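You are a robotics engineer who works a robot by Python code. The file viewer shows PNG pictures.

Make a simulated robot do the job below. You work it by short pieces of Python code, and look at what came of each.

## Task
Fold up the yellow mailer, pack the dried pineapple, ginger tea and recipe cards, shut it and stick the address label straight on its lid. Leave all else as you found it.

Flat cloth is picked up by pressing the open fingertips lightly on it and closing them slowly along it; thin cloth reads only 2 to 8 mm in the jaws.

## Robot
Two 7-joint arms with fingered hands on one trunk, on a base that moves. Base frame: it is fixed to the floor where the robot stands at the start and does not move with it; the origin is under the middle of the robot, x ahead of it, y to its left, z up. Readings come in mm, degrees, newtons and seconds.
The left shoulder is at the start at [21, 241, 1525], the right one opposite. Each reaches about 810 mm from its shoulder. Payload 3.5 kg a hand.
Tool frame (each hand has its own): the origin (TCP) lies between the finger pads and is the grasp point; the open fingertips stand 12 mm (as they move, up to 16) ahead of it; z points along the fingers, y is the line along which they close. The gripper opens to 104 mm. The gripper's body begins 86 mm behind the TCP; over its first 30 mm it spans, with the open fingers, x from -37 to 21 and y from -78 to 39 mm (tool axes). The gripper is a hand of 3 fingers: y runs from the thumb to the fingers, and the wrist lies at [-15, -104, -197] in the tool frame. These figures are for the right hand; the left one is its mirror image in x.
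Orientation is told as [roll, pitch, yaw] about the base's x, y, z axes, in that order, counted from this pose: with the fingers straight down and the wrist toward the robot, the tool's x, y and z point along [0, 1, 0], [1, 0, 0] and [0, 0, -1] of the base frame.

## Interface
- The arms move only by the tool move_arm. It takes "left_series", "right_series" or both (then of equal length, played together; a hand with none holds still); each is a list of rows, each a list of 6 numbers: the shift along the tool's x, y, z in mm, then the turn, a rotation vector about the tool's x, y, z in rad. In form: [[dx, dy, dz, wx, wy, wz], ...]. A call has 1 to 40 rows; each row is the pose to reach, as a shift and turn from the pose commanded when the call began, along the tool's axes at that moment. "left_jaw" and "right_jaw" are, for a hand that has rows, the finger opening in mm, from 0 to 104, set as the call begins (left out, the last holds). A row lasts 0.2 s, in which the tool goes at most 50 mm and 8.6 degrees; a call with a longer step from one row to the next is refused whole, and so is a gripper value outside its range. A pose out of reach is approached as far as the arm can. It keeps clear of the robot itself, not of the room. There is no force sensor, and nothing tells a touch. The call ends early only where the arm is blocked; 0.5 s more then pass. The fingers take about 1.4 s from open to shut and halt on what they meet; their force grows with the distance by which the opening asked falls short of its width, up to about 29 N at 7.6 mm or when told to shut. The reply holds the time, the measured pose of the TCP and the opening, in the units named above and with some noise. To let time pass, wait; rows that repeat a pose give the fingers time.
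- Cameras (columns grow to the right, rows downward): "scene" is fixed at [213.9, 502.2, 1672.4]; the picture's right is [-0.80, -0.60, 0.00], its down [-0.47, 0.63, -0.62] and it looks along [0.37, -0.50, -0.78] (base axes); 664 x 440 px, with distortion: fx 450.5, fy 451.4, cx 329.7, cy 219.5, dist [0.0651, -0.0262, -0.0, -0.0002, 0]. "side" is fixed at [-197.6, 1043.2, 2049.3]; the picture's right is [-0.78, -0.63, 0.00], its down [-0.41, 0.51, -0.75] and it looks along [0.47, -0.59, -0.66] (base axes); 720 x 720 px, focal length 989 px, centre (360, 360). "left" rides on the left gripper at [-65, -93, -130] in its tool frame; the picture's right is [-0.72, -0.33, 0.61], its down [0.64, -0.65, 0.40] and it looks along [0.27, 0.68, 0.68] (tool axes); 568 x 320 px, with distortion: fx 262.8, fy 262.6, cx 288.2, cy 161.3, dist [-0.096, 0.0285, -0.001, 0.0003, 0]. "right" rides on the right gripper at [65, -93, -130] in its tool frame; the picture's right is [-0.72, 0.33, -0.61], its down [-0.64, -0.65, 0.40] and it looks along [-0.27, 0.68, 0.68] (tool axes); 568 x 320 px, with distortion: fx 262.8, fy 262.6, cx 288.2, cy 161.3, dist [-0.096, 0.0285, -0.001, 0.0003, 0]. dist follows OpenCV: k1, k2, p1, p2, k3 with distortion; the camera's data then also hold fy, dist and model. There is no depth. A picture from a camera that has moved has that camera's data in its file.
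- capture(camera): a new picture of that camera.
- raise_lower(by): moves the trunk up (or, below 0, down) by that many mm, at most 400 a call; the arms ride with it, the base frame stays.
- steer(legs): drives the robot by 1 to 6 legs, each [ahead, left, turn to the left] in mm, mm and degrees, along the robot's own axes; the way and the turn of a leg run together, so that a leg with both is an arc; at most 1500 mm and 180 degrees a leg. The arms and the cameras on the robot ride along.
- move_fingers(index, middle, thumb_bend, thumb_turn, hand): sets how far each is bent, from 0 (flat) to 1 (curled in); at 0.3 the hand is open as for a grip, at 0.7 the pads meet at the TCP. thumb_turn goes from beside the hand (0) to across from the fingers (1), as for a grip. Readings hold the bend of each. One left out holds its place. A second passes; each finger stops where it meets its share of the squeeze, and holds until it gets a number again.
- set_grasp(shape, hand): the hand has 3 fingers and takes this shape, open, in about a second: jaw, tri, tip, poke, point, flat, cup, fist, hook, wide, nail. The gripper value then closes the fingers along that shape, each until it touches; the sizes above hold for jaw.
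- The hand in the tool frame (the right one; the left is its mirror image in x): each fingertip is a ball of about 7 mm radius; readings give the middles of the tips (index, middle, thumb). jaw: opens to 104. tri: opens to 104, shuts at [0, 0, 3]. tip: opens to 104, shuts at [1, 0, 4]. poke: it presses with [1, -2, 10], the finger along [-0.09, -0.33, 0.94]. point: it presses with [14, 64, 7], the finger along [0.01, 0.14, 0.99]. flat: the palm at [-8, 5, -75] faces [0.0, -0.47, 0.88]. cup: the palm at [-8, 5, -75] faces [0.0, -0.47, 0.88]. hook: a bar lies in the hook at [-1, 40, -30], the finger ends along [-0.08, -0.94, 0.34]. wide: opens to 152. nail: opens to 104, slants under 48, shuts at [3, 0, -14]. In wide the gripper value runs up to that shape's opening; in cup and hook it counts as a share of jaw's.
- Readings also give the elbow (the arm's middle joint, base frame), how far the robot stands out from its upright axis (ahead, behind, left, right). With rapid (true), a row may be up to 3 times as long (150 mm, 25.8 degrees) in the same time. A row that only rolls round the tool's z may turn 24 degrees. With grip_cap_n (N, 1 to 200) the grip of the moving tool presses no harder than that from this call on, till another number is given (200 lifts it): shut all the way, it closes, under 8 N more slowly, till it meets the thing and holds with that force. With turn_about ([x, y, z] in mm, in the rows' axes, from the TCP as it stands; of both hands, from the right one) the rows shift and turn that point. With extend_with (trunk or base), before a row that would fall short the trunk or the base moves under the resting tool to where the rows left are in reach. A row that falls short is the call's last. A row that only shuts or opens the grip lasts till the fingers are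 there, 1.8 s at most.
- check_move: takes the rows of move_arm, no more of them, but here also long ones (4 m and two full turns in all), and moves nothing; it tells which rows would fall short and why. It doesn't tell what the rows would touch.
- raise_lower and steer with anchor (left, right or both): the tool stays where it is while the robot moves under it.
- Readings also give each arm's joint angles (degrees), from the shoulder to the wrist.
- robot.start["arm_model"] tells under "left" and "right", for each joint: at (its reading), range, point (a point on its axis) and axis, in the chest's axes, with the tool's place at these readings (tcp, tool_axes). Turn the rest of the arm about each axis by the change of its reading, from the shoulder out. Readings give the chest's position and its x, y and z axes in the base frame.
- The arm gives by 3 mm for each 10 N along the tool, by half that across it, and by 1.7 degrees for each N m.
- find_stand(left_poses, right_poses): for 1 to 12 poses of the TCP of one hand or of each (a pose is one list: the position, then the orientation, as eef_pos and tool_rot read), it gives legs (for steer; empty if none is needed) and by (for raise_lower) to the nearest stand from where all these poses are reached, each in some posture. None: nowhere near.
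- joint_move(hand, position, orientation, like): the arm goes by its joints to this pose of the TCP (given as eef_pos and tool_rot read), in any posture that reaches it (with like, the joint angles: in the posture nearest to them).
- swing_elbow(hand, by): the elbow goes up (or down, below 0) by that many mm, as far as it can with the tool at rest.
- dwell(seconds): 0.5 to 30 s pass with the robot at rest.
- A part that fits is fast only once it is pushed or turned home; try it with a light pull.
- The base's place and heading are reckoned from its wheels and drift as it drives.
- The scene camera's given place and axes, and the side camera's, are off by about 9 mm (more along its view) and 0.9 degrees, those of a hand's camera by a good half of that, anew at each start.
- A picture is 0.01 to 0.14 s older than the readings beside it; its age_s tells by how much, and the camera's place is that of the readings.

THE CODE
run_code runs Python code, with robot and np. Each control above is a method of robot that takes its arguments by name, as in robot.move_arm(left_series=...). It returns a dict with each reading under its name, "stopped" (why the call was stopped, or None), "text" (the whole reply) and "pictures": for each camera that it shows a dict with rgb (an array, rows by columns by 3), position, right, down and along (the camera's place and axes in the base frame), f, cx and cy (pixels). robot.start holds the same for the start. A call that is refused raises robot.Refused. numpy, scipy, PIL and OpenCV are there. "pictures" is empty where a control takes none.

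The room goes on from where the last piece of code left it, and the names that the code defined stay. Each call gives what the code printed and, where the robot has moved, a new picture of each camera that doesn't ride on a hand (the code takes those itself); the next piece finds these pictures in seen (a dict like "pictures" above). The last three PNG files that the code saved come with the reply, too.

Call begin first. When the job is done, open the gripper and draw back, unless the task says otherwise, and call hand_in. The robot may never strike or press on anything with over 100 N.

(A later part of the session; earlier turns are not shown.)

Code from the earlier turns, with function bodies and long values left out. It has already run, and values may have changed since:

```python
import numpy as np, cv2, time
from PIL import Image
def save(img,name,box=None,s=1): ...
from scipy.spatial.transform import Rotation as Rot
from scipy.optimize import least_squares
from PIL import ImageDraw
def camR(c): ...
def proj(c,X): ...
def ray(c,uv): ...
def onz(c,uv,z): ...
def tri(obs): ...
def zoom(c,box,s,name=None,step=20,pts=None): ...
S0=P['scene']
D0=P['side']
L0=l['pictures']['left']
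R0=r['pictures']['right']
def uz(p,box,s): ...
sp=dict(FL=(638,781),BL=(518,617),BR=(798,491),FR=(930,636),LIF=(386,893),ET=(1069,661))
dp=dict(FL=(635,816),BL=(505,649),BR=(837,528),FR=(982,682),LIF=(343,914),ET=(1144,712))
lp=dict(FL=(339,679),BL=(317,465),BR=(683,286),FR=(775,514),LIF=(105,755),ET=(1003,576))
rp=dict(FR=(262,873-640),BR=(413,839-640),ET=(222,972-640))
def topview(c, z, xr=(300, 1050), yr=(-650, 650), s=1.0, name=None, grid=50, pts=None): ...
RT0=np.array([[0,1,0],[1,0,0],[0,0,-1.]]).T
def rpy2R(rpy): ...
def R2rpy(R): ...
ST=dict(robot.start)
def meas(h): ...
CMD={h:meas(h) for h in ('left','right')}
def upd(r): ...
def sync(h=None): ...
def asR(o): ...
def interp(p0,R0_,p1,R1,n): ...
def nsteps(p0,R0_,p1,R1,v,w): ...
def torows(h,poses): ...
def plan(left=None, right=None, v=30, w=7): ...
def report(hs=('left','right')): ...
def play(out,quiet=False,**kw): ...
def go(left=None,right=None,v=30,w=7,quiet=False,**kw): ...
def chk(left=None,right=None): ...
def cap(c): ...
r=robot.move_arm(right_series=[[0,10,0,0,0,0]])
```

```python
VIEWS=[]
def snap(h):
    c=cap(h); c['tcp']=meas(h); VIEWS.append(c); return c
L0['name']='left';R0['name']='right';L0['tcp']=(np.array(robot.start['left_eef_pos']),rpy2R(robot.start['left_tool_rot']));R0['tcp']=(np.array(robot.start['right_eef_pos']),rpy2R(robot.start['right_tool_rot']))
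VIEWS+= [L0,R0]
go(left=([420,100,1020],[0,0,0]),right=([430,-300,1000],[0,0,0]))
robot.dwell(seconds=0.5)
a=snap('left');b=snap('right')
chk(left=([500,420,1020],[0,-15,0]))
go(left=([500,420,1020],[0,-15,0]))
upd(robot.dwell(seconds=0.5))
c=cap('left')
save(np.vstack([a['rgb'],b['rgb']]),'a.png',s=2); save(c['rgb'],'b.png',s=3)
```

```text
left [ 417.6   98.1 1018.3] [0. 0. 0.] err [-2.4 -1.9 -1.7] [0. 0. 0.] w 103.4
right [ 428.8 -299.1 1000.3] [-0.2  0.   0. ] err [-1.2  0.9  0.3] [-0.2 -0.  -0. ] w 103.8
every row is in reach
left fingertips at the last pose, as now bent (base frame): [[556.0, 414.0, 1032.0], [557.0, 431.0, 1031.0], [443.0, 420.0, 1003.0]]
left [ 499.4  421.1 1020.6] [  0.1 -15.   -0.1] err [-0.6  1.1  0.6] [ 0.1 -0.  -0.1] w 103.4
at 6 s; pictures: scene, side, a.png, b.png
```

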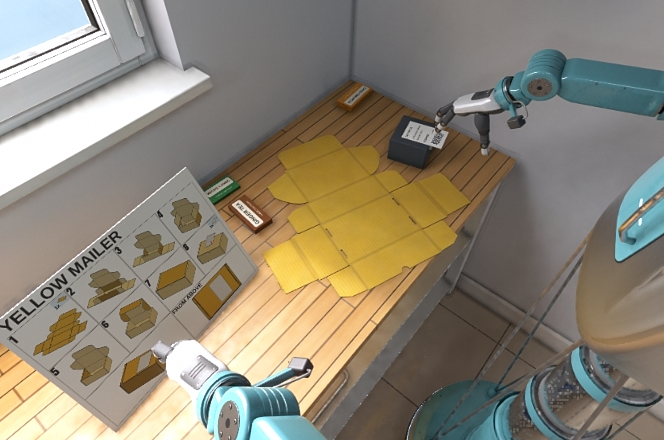

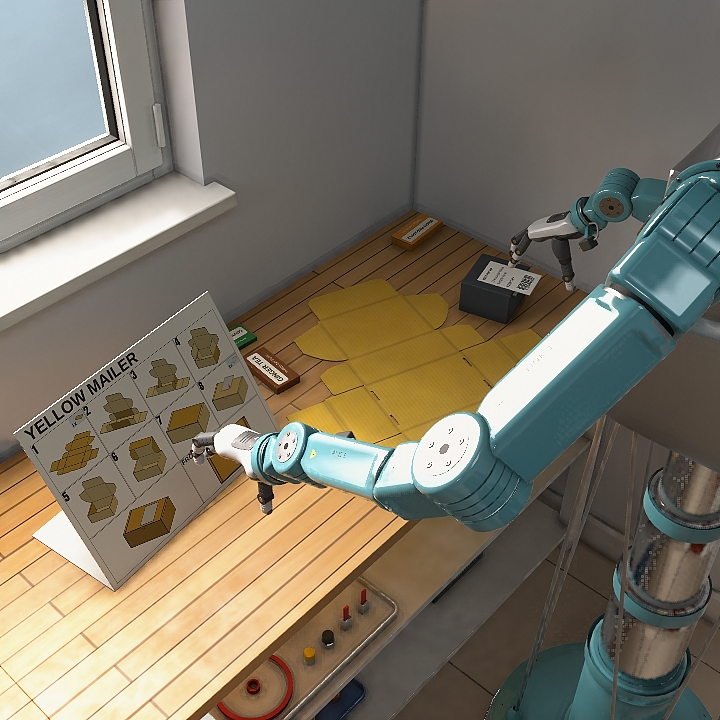

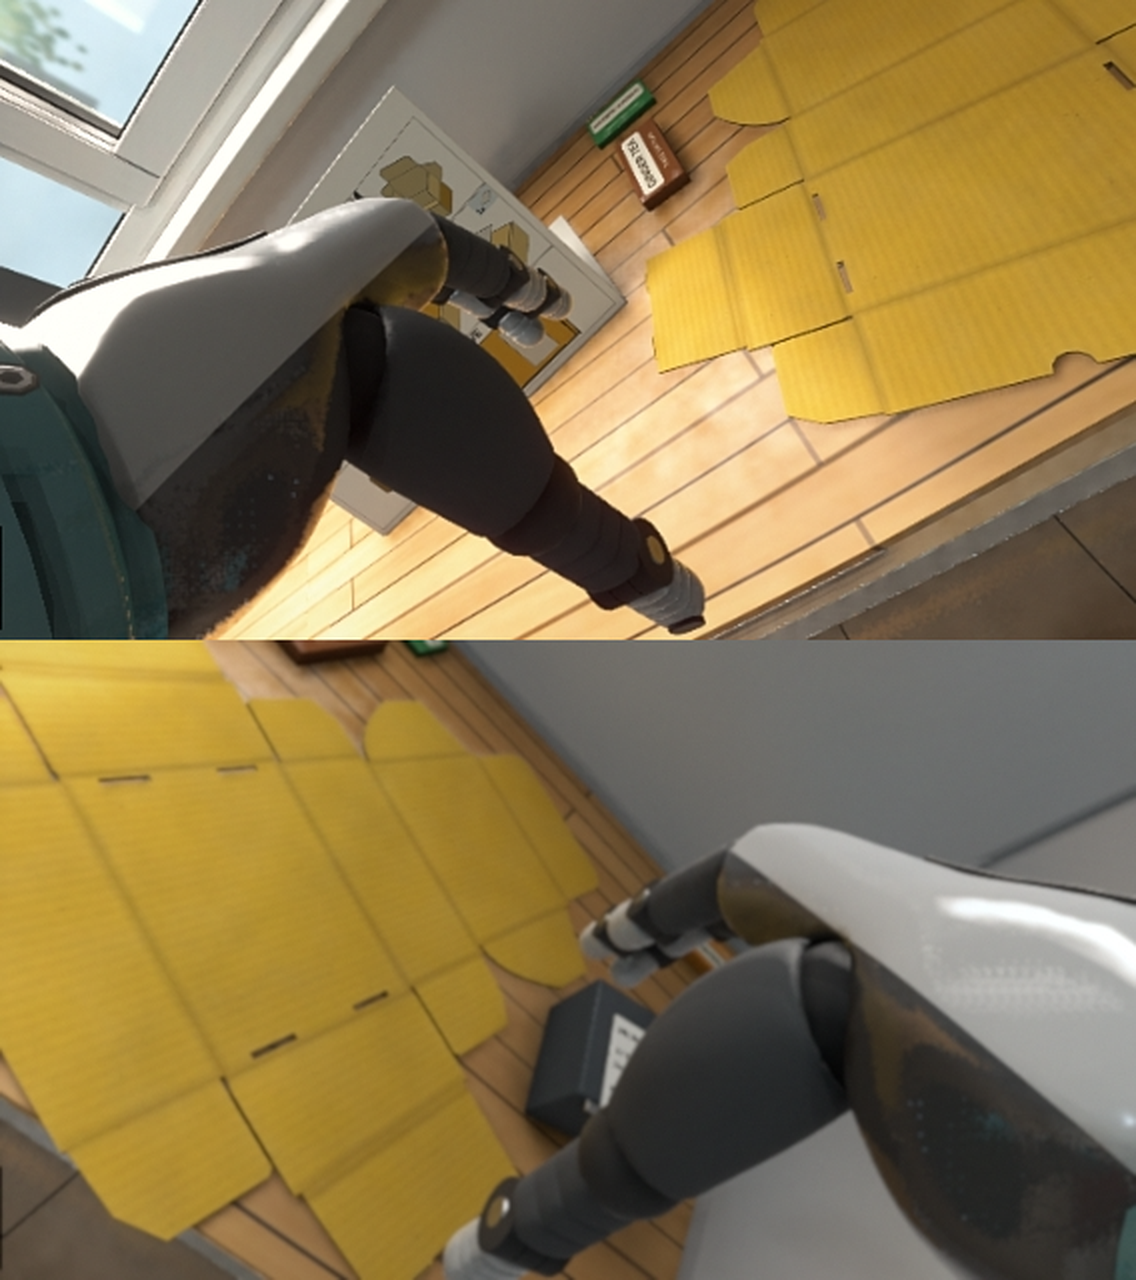

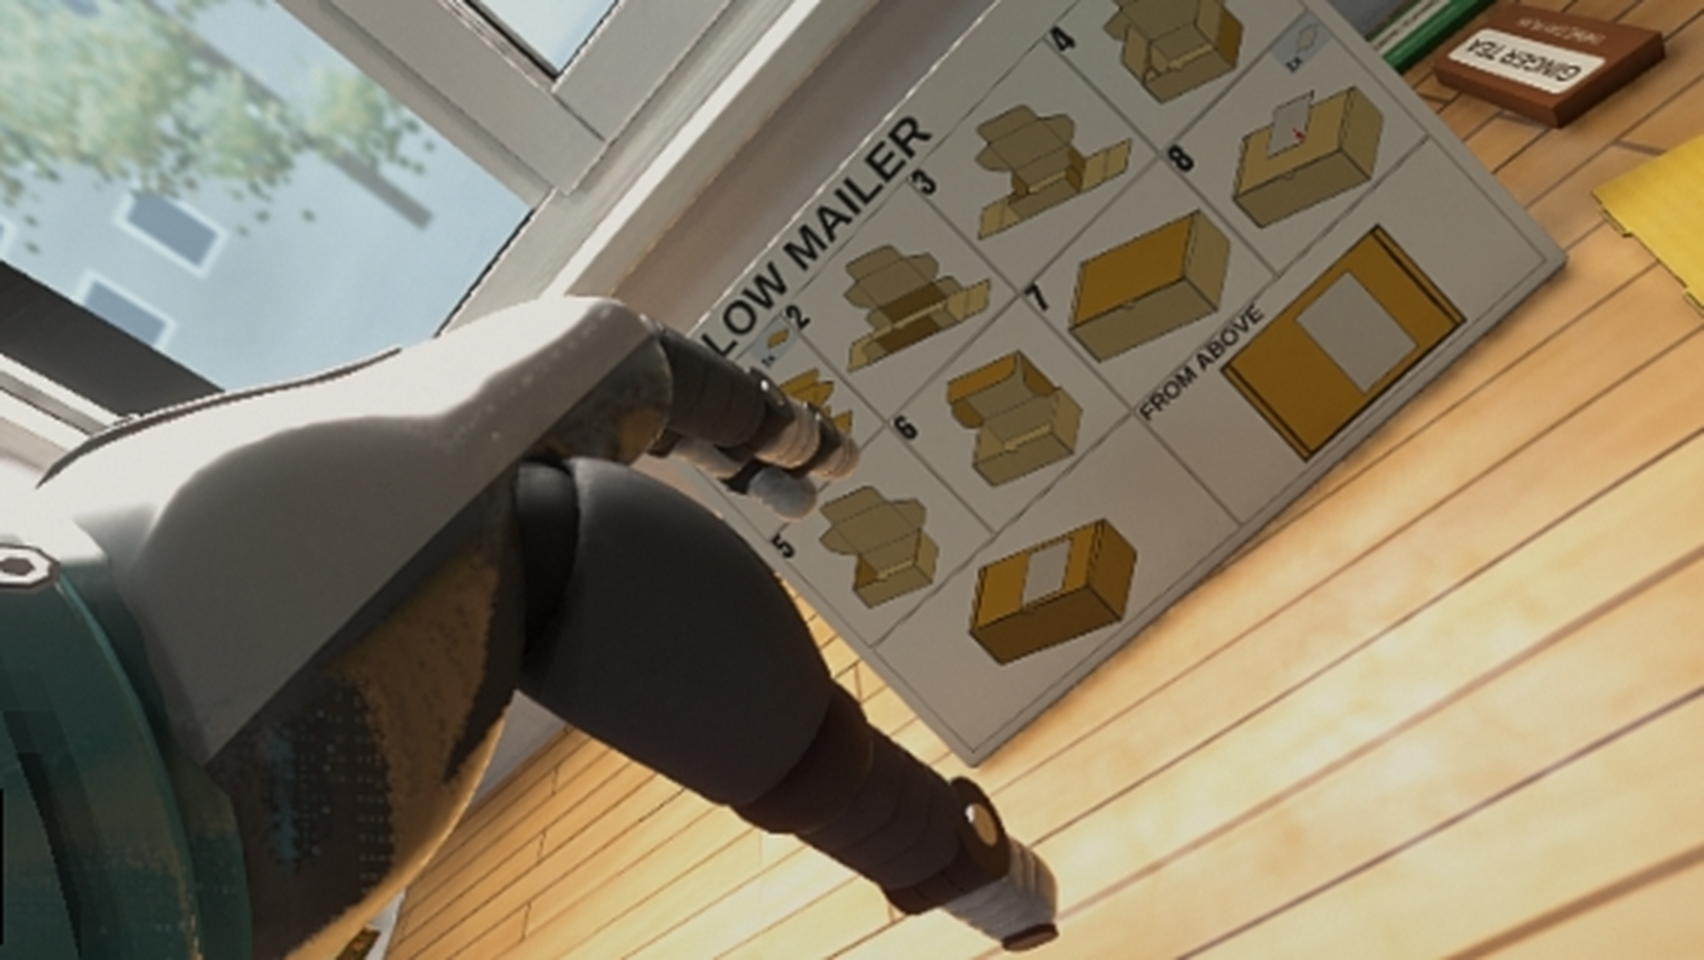

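```python
S1=cap('scene')
go(left=([450,100,1020],[0,0,0]))
r=upd(robot.raise_lower(by=-150,anchor='both')); print(r['text']); report()
```

```text
left [ 447.8  100.7 1021.8] [ 0.2 -0.2  0.4] err [-2.2  0.7  1.8] [ 0.2 -0.2  0.4] w 103.4
clock: 11.8
left_eef_pos: [448.0, 100.9, 1022.0]
left_tool_rot: [0.1, -0.2, 0.3]
left_grip_width: 103.4
left_shape: jaw
left_bend: [0.3, 0.3, 0.3, 0.97]
left_fingertips: [[-5.9, 58.4, 2.8], [11.5, 58.8, 4.2], [-0.1, -59.8, 2.3]]
left_joint angles: [32.0, 22.5, -50.0, 112.5, 8.5, -90.7, 53.3]
left_elbow: [189.7, 334.9, 1134.1]
right_eef_pos: [429.9, -298.9, 1000.9]
right_tool_rot: [-0.1, -0.1, -0.1]
right_grip_width: 103.8
right_shape: jaw
right_bend: [0.3, 0.3, 0.3, 0.97]
right_fingertips: [[5.7, 58.3, 3.3], [-10.9, 58.5, 3.6], [0.2, -58.2, 2.6]]
right_joint angles: [3.8, 30.0, -5.9, 117.8, 20.9, -77.7, 18.5]
right_elbow: [67.1, -389.2, 1111.8]
trunk travel left (down, up): [-469.0, 285.0]
robot x, y, heading: [1.0, 0.2, -0.1]
stands out: [524.0, 240.0, 406.0, 459.0]
chest position: [11.9, -0.2, 1375.1]
chest axes: [[0.9995, 0.0, -0.0322], [0.0, 1.0, 0.0], [0.0322, 0.0, 0.9995]]
left [ 448.   100.9 1022. ] [ 0.1 -0.2  0.3] err [-2.   0.9  2. ] [ 0.1 -0.2  0.3] w 103.4
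right [ 429.9 -298.9 1000.9] [-0.1 -0.1 -0.1] err [-0.1  1.1  0.9] [-0.1 -0.1 -0.1] w 103.8
at 12 s; pictures: scene, side
```

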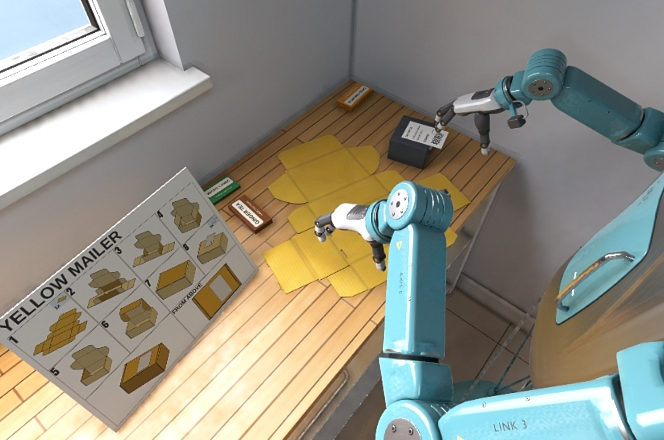

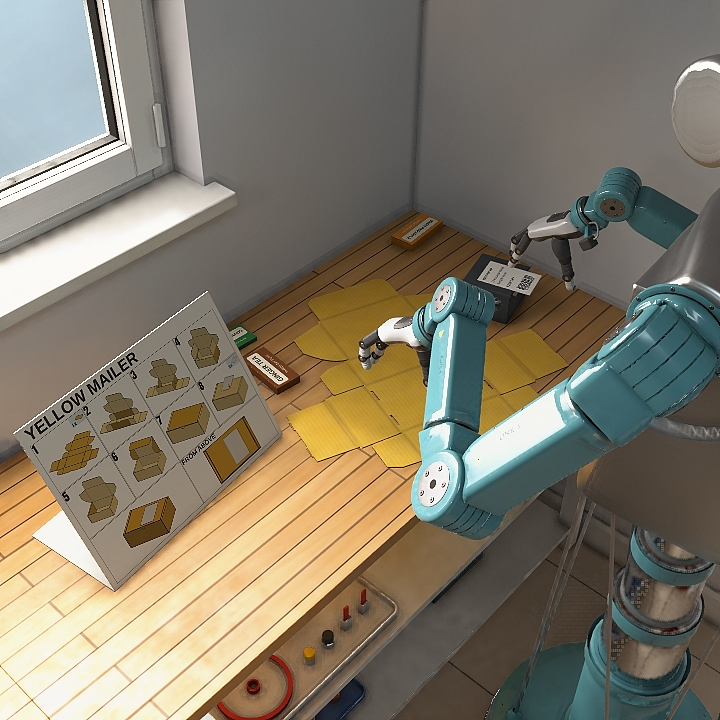

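```python
def still(): upd(robot.dwell(seconds=0.5))
imgs=[]
seq=[(([500,60,900],[0,0,-20]),([480,-330,930],[0,0,20])),
     (([560,60,960],[0,15,-35]),([520,-300,960],[0,15,-10])),
     (([620,30,900],[0,0,-30]),([400,-340,880],[0,0,-25])),
     (([430,40,860],[0,0,10]),([620,-230,940],[0,0,-20])),
     ]
for a,b in seq:
    t=chk(left=a,right=b)
    if 'every row' not in t: continue
    go(left=a,right=b); still()
    imgs.append(np.hstack([snap('left')['rgb'],snap('right')['rgb']]))
save(np.vstack(imgs),'a.png',s=1.3)
```

```text
every row is in reach
left fingertips at the last pose, as now bent (base frame): [[551.0, 35.0, 897.0], [558.0, 51.0, 896.0], [443.0, 81.0, 898.0]]
right fingertips at the last pose, as now bent (base frame): [[531.0, -303.0, 927.0], [538.0, -319.0, 926.0], [423.0, -349.0, 928.0]]
left [497.8  61.2 902.7] [  0.2   0.1 -20. ] err [-2.2  1.2  2.7] [ 0.2  0.  -0. ] w 103.7
right [ 478.8 -329.   931.6] [-0.1  0.2 20.1] err [-1.2  1.   1.6] [-0.2  0.2  0.1] w 103.8
every row is in reach
left fingertips at the last pose, as now bent (base frame): [[601.0, 24.0, 942.0], [611.0, 37.0, 941.0], [512.0, 94.0, 974.0]]
right fingertips at the last pose, as now bent (base frame): [[574.0, -302.0, 942.0], [572.0, -319.0, 941.0], [462.0, -289.0, 974.0]]
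left [559.1  60.7 959.8] [ -0.3  15.2 -35.2] err [-0.9  0.7 -0.2] [-0.1  0.3 -0.1] w 103.7
right [ 517.7 -298.7  961.7] [  0.1  15.3 -10.1] err [-2.3  1.3  1.7] [ 0.1  0.3 -0.1] w 103.8
left hand would fall short: row 1 (row 1: the arm is stretched; short by 18.0 mm and 3.0 degrees; the last pose is in reach with the trunk moved by -100.0 mm; with extend_with the robot looks for a place from which the rows are in reach)
left fingertips at the last pose, as now bent (base frame): [[666.0, -4.0, 897.0], [675.0, 11.0, 896.0], [568.0, 60.0, 898.0]]
right fingertips at the last pose, as now bent (base frame): [[454.0, -357.0, 877.0], [448.0, -373.0, 876.0], [345.0, -314.0, 879.0]]
every row is in reach
left fingertips at the last pose, as now bent (base frame): [[487.0, 45.0, 857.0], [485.0, 62.0, 856.0], [371.0, 30.0, 858.0]]
right fingertips at the last pose, as now bent (base frame): [[675.0, -242.0, 937.0], [670.0, -259.0, 936.0], [563.0, -208.0, 938.0]]
left [430.   41.1 858.1] [-0.1 -0.1  9.9] err [ 0.   1.1 -1.9] [-0.1 -0.1 -0.1] w 103.7
right [ 620.5 -228.8  942.4] [  0.    0.1 -19.9] err [0.5 1.2 2.4] [0.  0.1 0.1] w 103.7
at 18 s; pictures: scene, side, a.png
```

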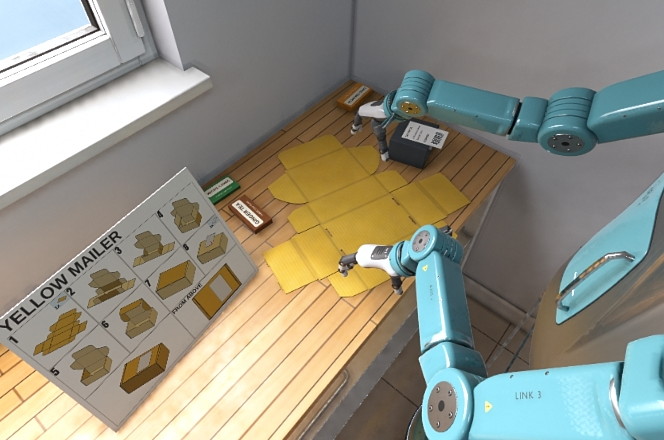

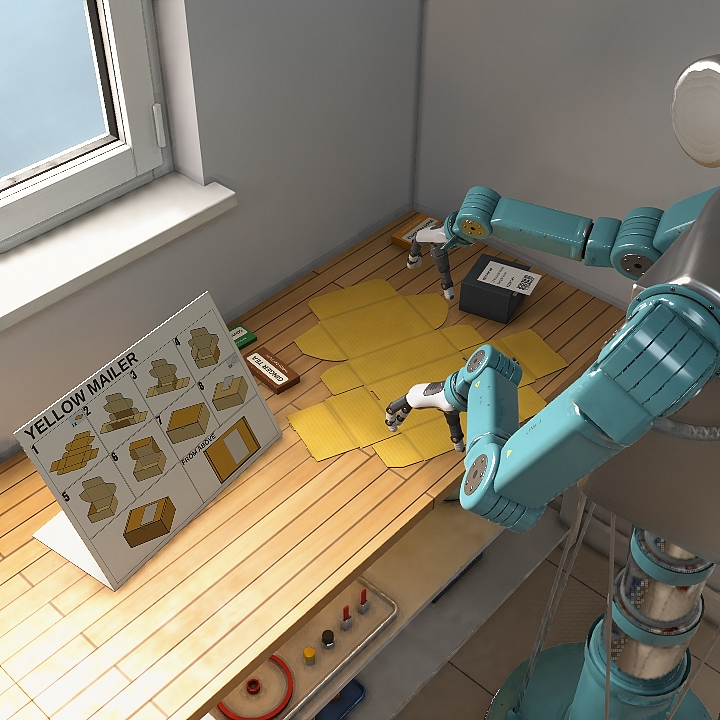

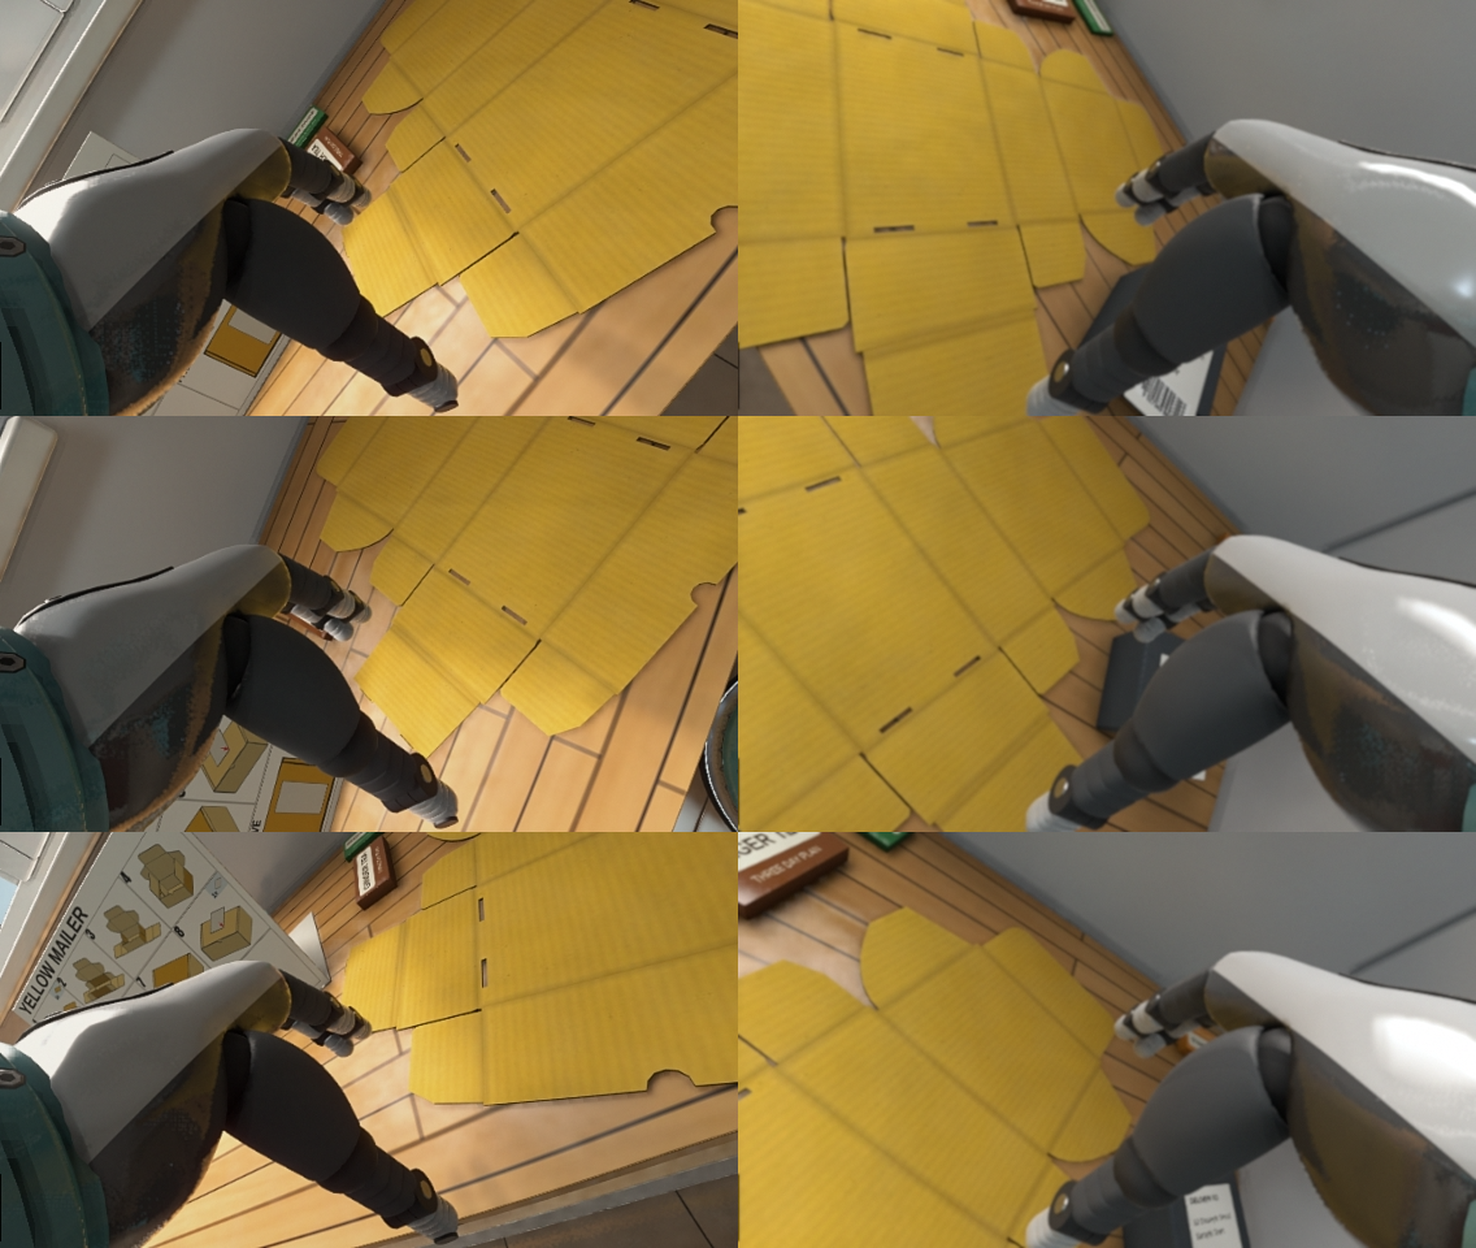

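```python
S1['name']='scene';D0['name']='side'
CAL={k:np.zeros(6) for k in ('scene','side','left','right')}
def cc(c,cal=None):
    k=(cal or CAL)[c['name']]; R=camR(c); d=dict(c)
    if 'raw' in c: R=c['raw'][1]; p=c['raw'][0]
    else: p=np.array(c['position'],float); d['raw']=(p,R)
    R2=Rot.from_rotvec(k[3:]).as_matrix()@R
    d['position']=p+R.T@k[:3]; d['right'],d['down'],d['along']=R2
    return d
# hand masks
def handmask(h):
    poly=np.array([(0,150),(120,105),(190,92),(225,100),(290,135),(292,165),(265,182),(290,230),(335,260),(360,295),(360,320),(300,312),(240,278),(178,245),(150,300),(100,320),(0,320)],np.int32)
    if h=='right': poly=poly.copy(); poly[:,0]=576-poly[:,0]
    m=np.zeros((320,568),np.uint8); cv2.fillPoly(m,[poly],255); return cv2.dilate(m,np.ones((9,9)))==0
XR=(340,1020);YR=(-480,260)
def rect(c,z):
    im=np.array(topview(c,z,XR,YR,1,grid=0)).astype(np.float32)
    m=np.full(c['rgb'].shape,255,np.uint8)
    if c['name'] in('left','right'): m[~handmask(c['name'])]=0
    m[:2]=0;m[-2:]=0;m[:,:2]=0;m[:,-2:]=0
    mm=np.array(topview(dict(c,rgb=m),z,XR,YR,1,grid=0))[:,:,0]>250
    g=np.log(im+10); lum=g[:,:,1]; ch=g[:,:,1]-g[:,:,2]
    f=np.dstack([cv2.GaussianBlur(lum,(0,0),1.3)-cv2.GaussianBlur(lum,(0,0),7),0.6*(cv2.GaussianBlur(ch,(0,0),1.3)-cv2.GaussianBlur(ch,(0,0),7))])
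    return f,mm
ALL=[S1,D0]+VIEWS
KP=[(531,-3),(668,-58),(578,-262),(443,-205),(630,-52),(560,-22),(548,-244),(480,-215),(420,-72),(495,78),(605,146),(720,98),(690,-3),(738,-100),(657,-288),(860,-75),(860,-158),(920,-195),(850,-355),(790,-337),(720,-388),(745,-35),(615,-340),(550,-322),(503,-412),(415,-268),(362,-238),(458,25),(560,72),(410,-290)]
def match(z,rad=26):
    RS=[rect(cc(c),z) for c in ALL]; obs=[]
    for j,(x,y) in enumerate(KP):
        i0=int(XR[1]-x);j0=int(YR[1]-y);H=20
        if i0+H>=RS[0][0].shape[0]: continue
        T=RS[0][0][i0-H:i0+H+1,j0-H:j0+H+1]
        for vi,(f,m) in enumerate(RS):
            a,b=max(0,i0-H-rad),max(0,j0-H-rad)
            Wn=f[a:i0+H+rad+1,b:j0+H+rad+1]
            s=cv2.matchTemplate(Wn,T,cv2.TM_CCOEFF_NORMED)
            k=np.unravel_index(s.argmax(),s.shape)
            if s.max()<0.68 or min(k)==0 or k[0]==s.shape[0]-1 or k[1]==s.shape[1]-1: continue
            di=0.5*(s[k[0]-1,k[1]]-s[k[0]+1,k[1]])/(s[k[0]-1,k[1]]-2*s[k]+s[k[0]+1,k[1]]); dj=0.5*(s[k[0],k[1]-1]-s[k[0],k[1]+1])/(s[k[0],k[1]-1]-2*s[k]+s[k[0],k[1]+1])
            ii,jj=a+k[0]+H,b+k[1]+H
            if m[ii-H:ii+H+1,jj-H:jj+H+1].mean()<0.97: continue
            obs.append((vi,j,proj(cc(ALL[vi]),[XR[1]-ii-di,YR[1]-jj-dj,z])[0]))
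    return obs
names=['scene','side','left','right']
def BA(obs,z):
    def unpack(v): return {n:v[6*i:6*i+6]*np.array([1,1,1,.001,.001,.001]) for i,n in enumerate(names)},v[24],v[25:].reshape(-1,2)
    def res(v):
        cal,z,pts=unpack(v); out=[]
        for vi,c in enumerate(ALL):
            o=[t for t in obs if t[0]==vi]
            if o: out.append((proj(cc(c,cal),np.c_[pts[[t[1] for t in o]],np.full(len(o),z)])-np.array([t[2] for t in o])).ravel()/0.6)
        pri=np.r_[np.tile([6,6,9,10,10,10],2),np.tile([3,3,4,7,7,7],2)]
        return np.r_[np.concatenate(out),v[:24]/pri,(pts-np.array(KP)).ravel()/100]
    v0=np.r_[np.zeros(24),z,np.array(KP,float).ravel()]
    s=least_squares(res,v0,loss='soft_l1'); n=2*len(obs)
    print('n',len(obs),'rms px',np.median(np.abs(s.fun[:n]))*.6*1.48,'z',s.x[24]); print(s.x[:24].reshape(4,6).round(1))
    return unpack(s.x)
z=748
for it in range(3):
    obs=match(z,26 if it==0 else 8); cal,z,pts=BA(obs,z); CAL.update(cal)
print([sum(1 for o in obs if o[0]==i) for i in range(len(ALL))])
```

```text
n 184 rms px 0.27709585753751076 z 764.5757743974718
[[  3.1  -7.3  -3.9  -2.4 -10.7  -2.2]
 [  2.5   1.2  -1.3  -2.3 -12.8   1. ]
 [ -3.6  -1.2  -5.7   5.8  -5.2 -14.2]
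 [  1.9  -0.1   4.4   5.3 -11.   -0.7]]
n 187 rms px 0.2537137106647447 z 764.4369155431862
[[  2.7  -6.8  -1.7  -2.5 -11.2  -1.1]
 [  2.8  -2.3  -1.5  -0.2 -12.6   1.4]
 [ -2.6  -1.4  -5.2   7.3  -3.8 -13.1]
 [  1.3  -0.4   4.4   5.5 -11.2   0.4]]
n 184 rms px 0.2585031434049759 z 764.2979683311393
[[  3.   -6.2  -2.1  -3.  -11.   -0.9]
 [  1.9  -0.5  -2.1  -1.1 -13.2   1.7]
 [ -2.6  -1.1  -5.4   6.7  -4.2 -12.9]
 [  1.6  -0.6   4.1   6.  -11.1   1.8]]
[30, 28, 24, 10, 16, 14, 12, 13, 13, 10, 10, 4]
at 18 s; pictures: none, as the robot has not moved
```

```python
ZB=764.3
def planeview(c,O,U,V,ur,vr,s):
    # picture right=+U, up=+V
    us=np.arange(ur[0],ur[1],1/s); vs=np.arange(vr[1],vr[0],-1/s)
    Vg,Ug=np.meshgrid(vs,us,indexing='ij')
    W=np.array(O,float)+Ug.reshape(-1,1)*np.array(U,float)+Vg.reshape(-1,1)*np.array(V,float)
    uv=proj(c,W).astype(np.float32); Y=(W-np.array(c['position']))@camR(c).T
    bad=(Y[:,2]<=0)|(np.hypot(Y[:,0],Y[:,1])>1.6*Y[:,2]); uv[bad]=-100
    mx,my=uv[:,0].reshape(Ug.shape),uv[:,1].reshape(Ug.shape)
    im=cv2.remap(c['rgb'],mx,my,cv2.INTER_CUBIC)
    m=np.full(c['rgb'].shape[:2],255,np.uint8)
    if c['name'] in('left','right'): m[~handmask(c['name'])]=0
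    m[:2]=0;m[-2:]=0;m[:,:2]=0;m[:,-2:]=0
    mm=cv2.remap(m,mx,my,cv2.INTER_NEAREST)>0
    D=W-np.array(c['position']);dist=np.linalg.norm(D,axis=1); n=np.cross(U,V)
    res=(c['f']/dist*np.sqrt(np.abs(D@n)/dist)).reshape(Ug.shape)
    return im,mm*res
def gridded(im,ur,vr,s,g=20,name=None):
    im=Image.fromarray(np.clip(im,0,255).astype(np.uint8)); d=ImageDraw.Draw(im)
    for u in range(int(np.ceil(ur[0]/g))*g,int(ur[1]),g):
        d.text(((u-ur[0])*s-8,2),str(u),fill=(255,0,0))
        for v in range(int(np.ceil(vr[0]/g))*g,int(vr[1]),g):
            X=(u-ur[0])*s;Y=(vr[1]-v)*s; d.line([(X-2,Y),(X+2,Y)],fill=(0,0,255)); d.line([(X,Y-2),(X,Y+2)],fill=(0,0,255))
    for v in range(int(np.ceil(vr[0]/g))*g,int(vr[1]),g): d.text((2,(vr[1]-v)*s-5),str(v),fill=(255,0,0))
    if name: im.save(name)
    return im
print(pts[:8].round(1))
ctr=pts[:4].mean(0); u=(pts[2]-pts[1]+pts[3]-pts[0]); u/=np.linalg.norm(u); print(ctr,u,np.degrees(np.arctan2(u[0],-u[1])))
U=np.r_[u,0];V=np.array([-u[1],u[0],0]);O=np.r_[ctr,ZB]
ur=(-300,300);vr=(-170,400);s=2.4
acc=0;ws=0
for c in ALL:
    im,w=planeview(cc(c),O,U,V,ur,vr,s); w=w**6
    if c['name']=='side': w*=0.01
    acc=acc+im*w[...,None]; ws=ws+w[...,None]
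gridded(acc/(ws+1e-12),ur,vr,s,20,'a.png')
```

```text
[[ 530.7   -3.1]
 [ 668.4  -58.4]
 [ 578.2 -262.7]
 [ 443.  -205.3]
 [ 630.8  -52.2]
 [ 560.6  -22.1]
 [ 547.7 -244.1]
 [ 479.7 -215.1]]
[ 555.0630913  -132.38405677] [-0.4010604  -0.91605161] -23.644486154092355
at 18 s; pictures: a.png
```

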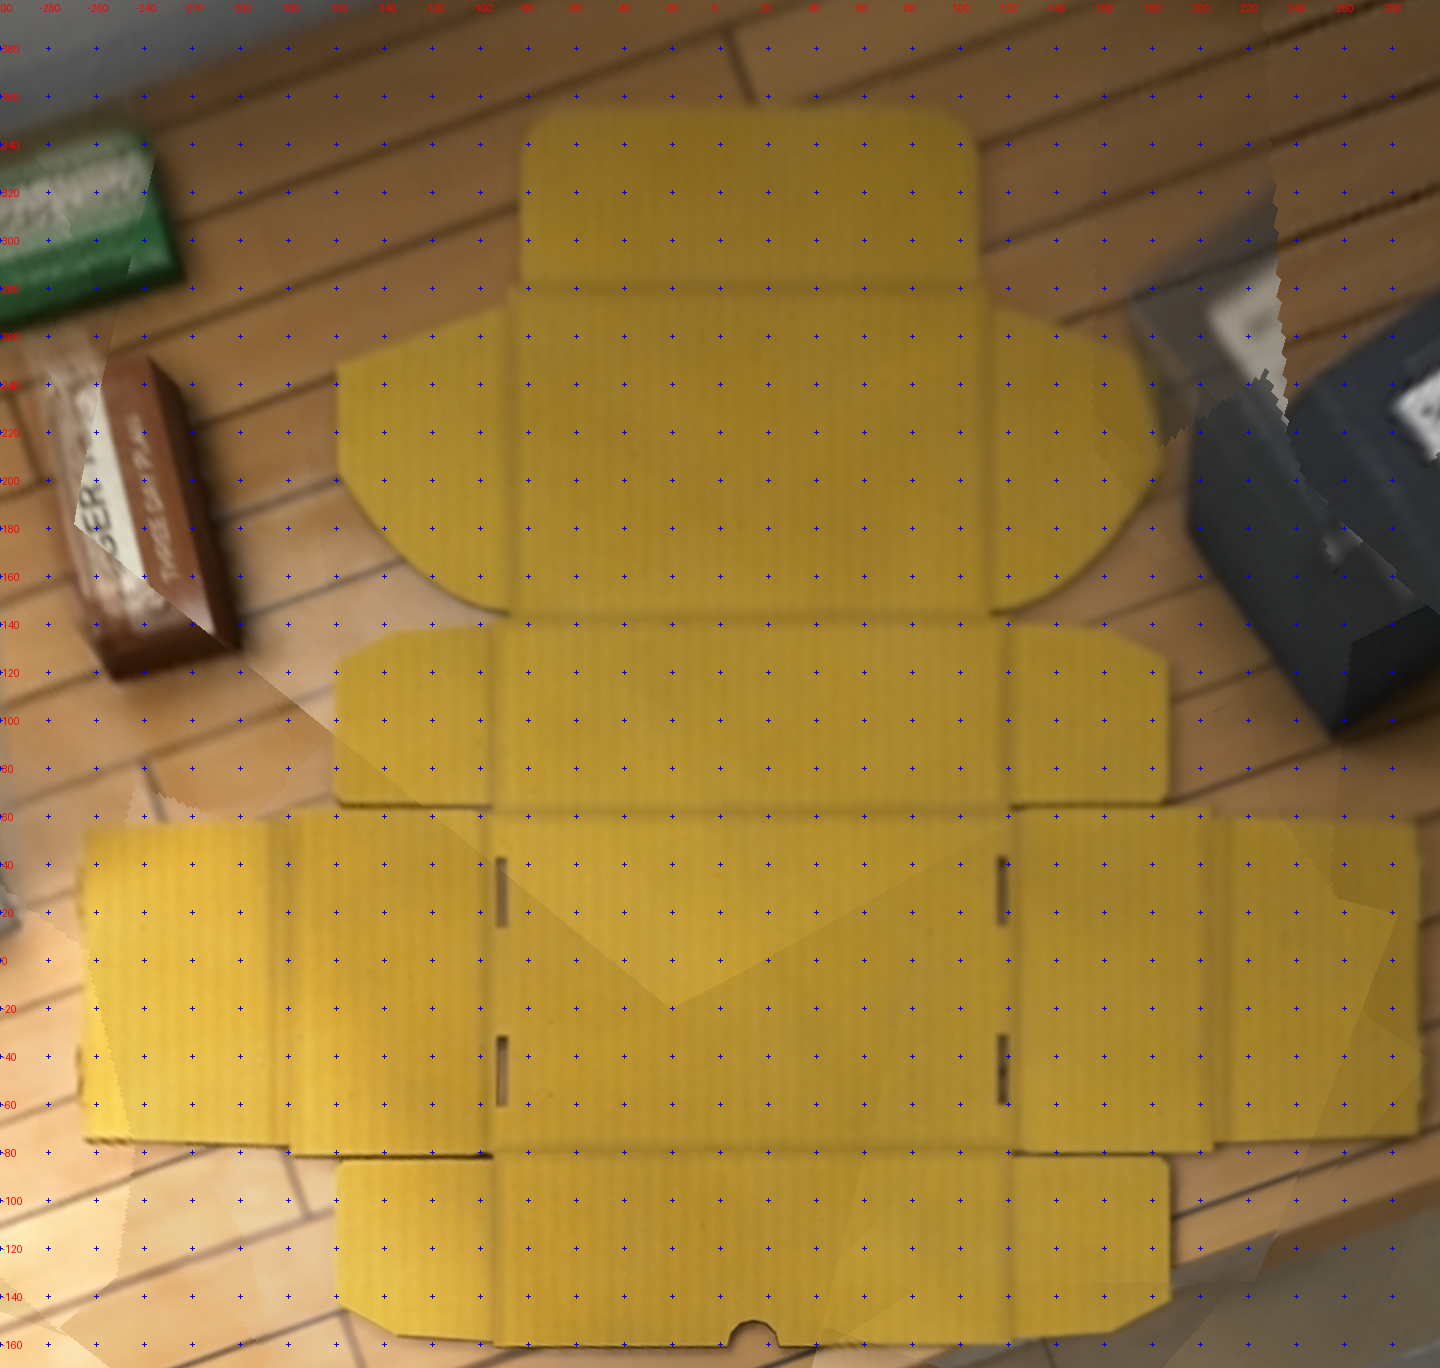

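```python
BO=O+13.5*U-8.5*V; BA_=-23.5; print(BO)
def campose(h,p,o):
    R=asR(o); c=VIEWS[0] if h=='left' else VIEWS[1]; p0,R0_=c['tcp']
    d=dict(c); d.pop('raw',None); d['position']=np.array(p)+R@R0_.T@(np.array(c['position'])-p0)
    for k in('right','down','along'): d[k]=R@R0_.T@np.array(c[k])
    return cc(d)
Lp=([430,20,880],[0,-25,-55]); Rp=([520,-230,930],[0,0,10])
c=campose('left',*Lp); R=asR(Rp[1]); print(c['position'],c['along'])
print(proj(c,np.array(Rp[0])+np.array([[0,60,10],[0,-60,10],[0,0,-100],[-15,-104,-197]])@R.T))
chk(left=Lp,right=Rp)
```

```text
[ 541.86233717 -141.34174009  764.3       ]
[295.02300868 100.20184992 962.13107473] [ 0.73950673 -0.58491941 -0.33321378]
[[ 272.42324497   83.52213098]
 [ 330.08572899   30.32738846]
 [ 241.5320651    -1.52003583]
 [ 233.00608486 -158.79366857]]
every row is in reach
left fingertips at the last pose, as now bent (base frame): [[455.0, -27.0, 902.0], [469.0, -18.0, 902.0], [399.0, 64.0, 854.0]]
right fingertips at the last pose, as now bent (base frame): [[575.0, -212.0, 927.0], [579.0, -229.0, 926.0], [461.0, -239.0, 928.0]]
at 18 s; pictures: scene, side
```

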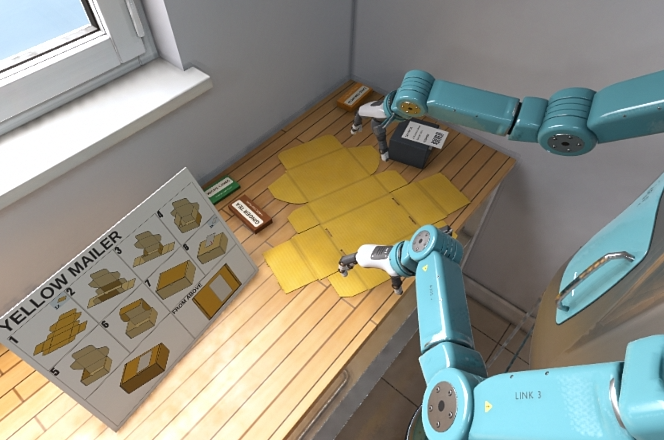

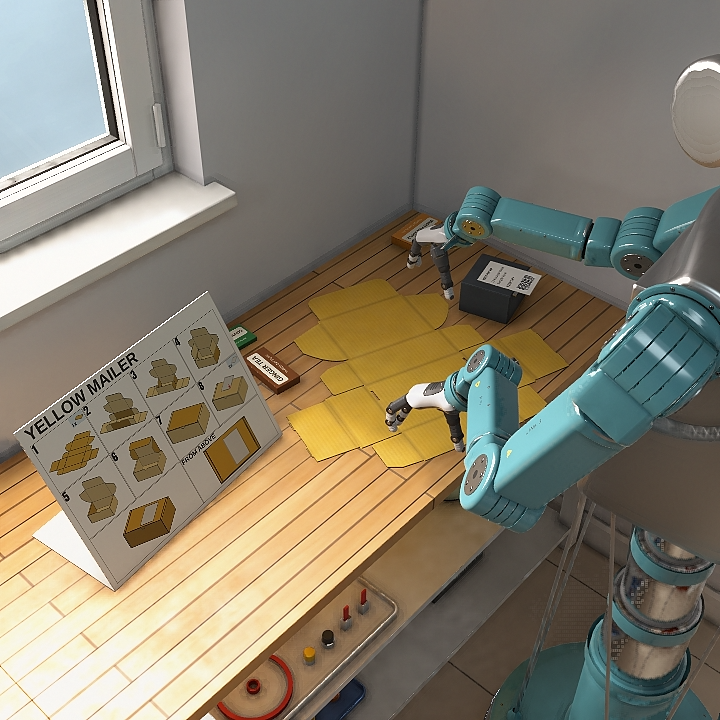

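```python
Lp=([590,-40,950],[0,-55,-55]); Rp=([500,-200,880],[0,0,15])
c=campose('left',*Lp); R=asR(Rp[1]); print(c['position'],c['along'])
print(proj(c,np.array(Rp[0])+np.array([[0,60,10],[0,-60,10],[0,0,-100],[-15,-104,-197]])@R.T))
t=chk(left=Lp,right=Rp)
if 'every row' in t:
    go(left=([500,60,950],[0,-20,-20]),right=([520,-260,900],[0,0,0]))
    go(left=Lp,right=Rp); still()
    save(cap('left')['rgb'],'a.png',s=2.5)
```

```text
[442.46657302  58.13429849 949.56903167] [ 0.76565461 -0.62226244  0.16307919]
[[ 470.6996998   180.28415653]
 [ 649.66262239   77.10913915]
 [ 442.04607246   39.63595979]
 [ 474.92117782 -174.02183432]]
left hand would fall short: row 1 (row 1: the arm is stretched; short by 13.0 mm and 5.0 degrees; the last pose is in reach with the trunk moved by -100.0 mm; with extend_with the robot looks for a place from which the rows are in reach)
left fingertips at the last pose, as now bent (base frame): [[604.0, -72.0, 996.0], [619.0, -64.0, 996.0], [570.0, -13.0, 901.0]]
right fingertips at the last pose, as now bent (base frame): [[553.0, -178.0, 877.0], [558.0, -194.0, 876.0], [442.0, -214.0, 878.0]]
at 18 s; pictures: scene, side
```

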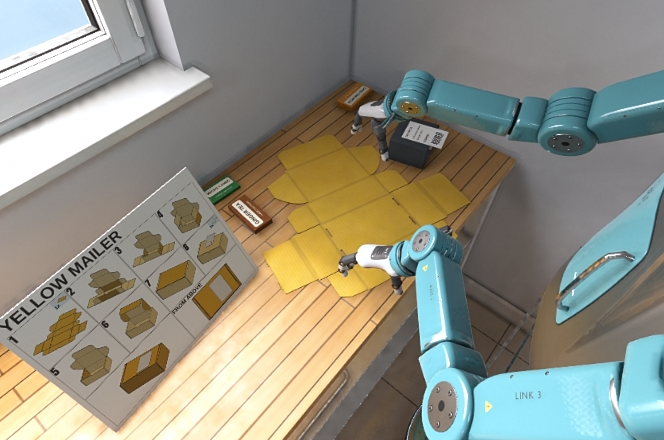

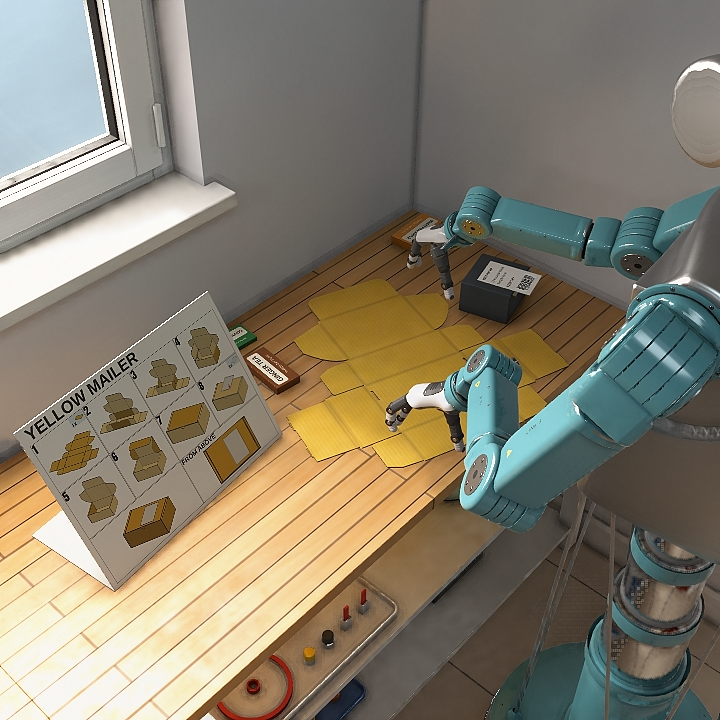

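```python
go(left=([500,60,930],[0,-20,-20]),right=([520,-260,900],[0,0,0]))
r=upd(robot.raise_lower(by=-100,anchor='both')); report(); print(ST['chest position'],ST['chest axes'])
Lp=([560,-20,940],[0,-45,-58]); Rp=([510,-200,880],[0,0,15])
c=campose('left',*Lp); R=asR(Rp[1]); print(c['position'],c['along'])
print(proj(c,np.array(Rp[0])+np.array([[0,60,10],[0,-60,10],[0,0,-100],[-15,-104,-197]])@R.T))
t=chk(left=Lp,right=Rp)
if 'every row' in t:
    go(left=Lp,right=Rp); still()
    save(cap('left')['rgb'],'a.png',s=2.5)
```

```text
left [499.9  59.3 929.5] [  0.  -20.  -20.2] err [-0.1 -0.7 -0.5] [ 0.  -0.  -0.2] w 103.7
right [ 519.2 -257.8  900.6] [-0.1  0.   0.4] err [-0.8  2.2  0.6] [-0.1 -0.   0.4] w 103.7
left [499.5  59.5 929. ] [ -0.1 -20.  -20. ] err [-0.5 -0.5 -1. ] [-0.1  0.  -0. ] w 103.7
right [ 519.5 -258.1  901. ] [-0.1  0.1  0.3] err [-0.5  1.9  1. ] [-0.1  0.1  0.3] w 103.7
[29.6, -0.2, 1277.5] [[0.997, 0.0, -0.0774], [0.0, 1.0, 0.0], [0.0774, 0.0, 0.997]]
[419.09348623  83.65864642 968.22902321] [ 0.73940588 -0.67327103 -0.00417119]
[[ 410.1846209   166.17083989]
 [ 519.25884504   93.38589829]
 [ 388.23560508   52.80246287]
 [ 408.7265372  -116.75227104]]
every row is in reach
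left fingertips at the last pose, as now bent (base frame): [[578.0, -60.0, 978.0], [593.0, -52.0, 978.0], [538.0, 14.0, 896.0]]
right fingertips at the last pose, as now bent (base frame): [[563.0, -177.0, 878.0], [569.0, -193.0, 877.0], [452.0, -213.0, 879.0]]
left [559.1 -19.1 938.1] [  0.  -45.1 -58. ] err [-0.9  0.9 -1.9] [-0.1 -0.1 -0. ] w 103.7
right [ 508.7 -198.1  880.4] [ 0.1  0.2 14.8] err [-1.3  1.9  0.4] [ 0.   0.2 -0.2] w 103.7
at 24 s; pictures: scene, side, a.png
```

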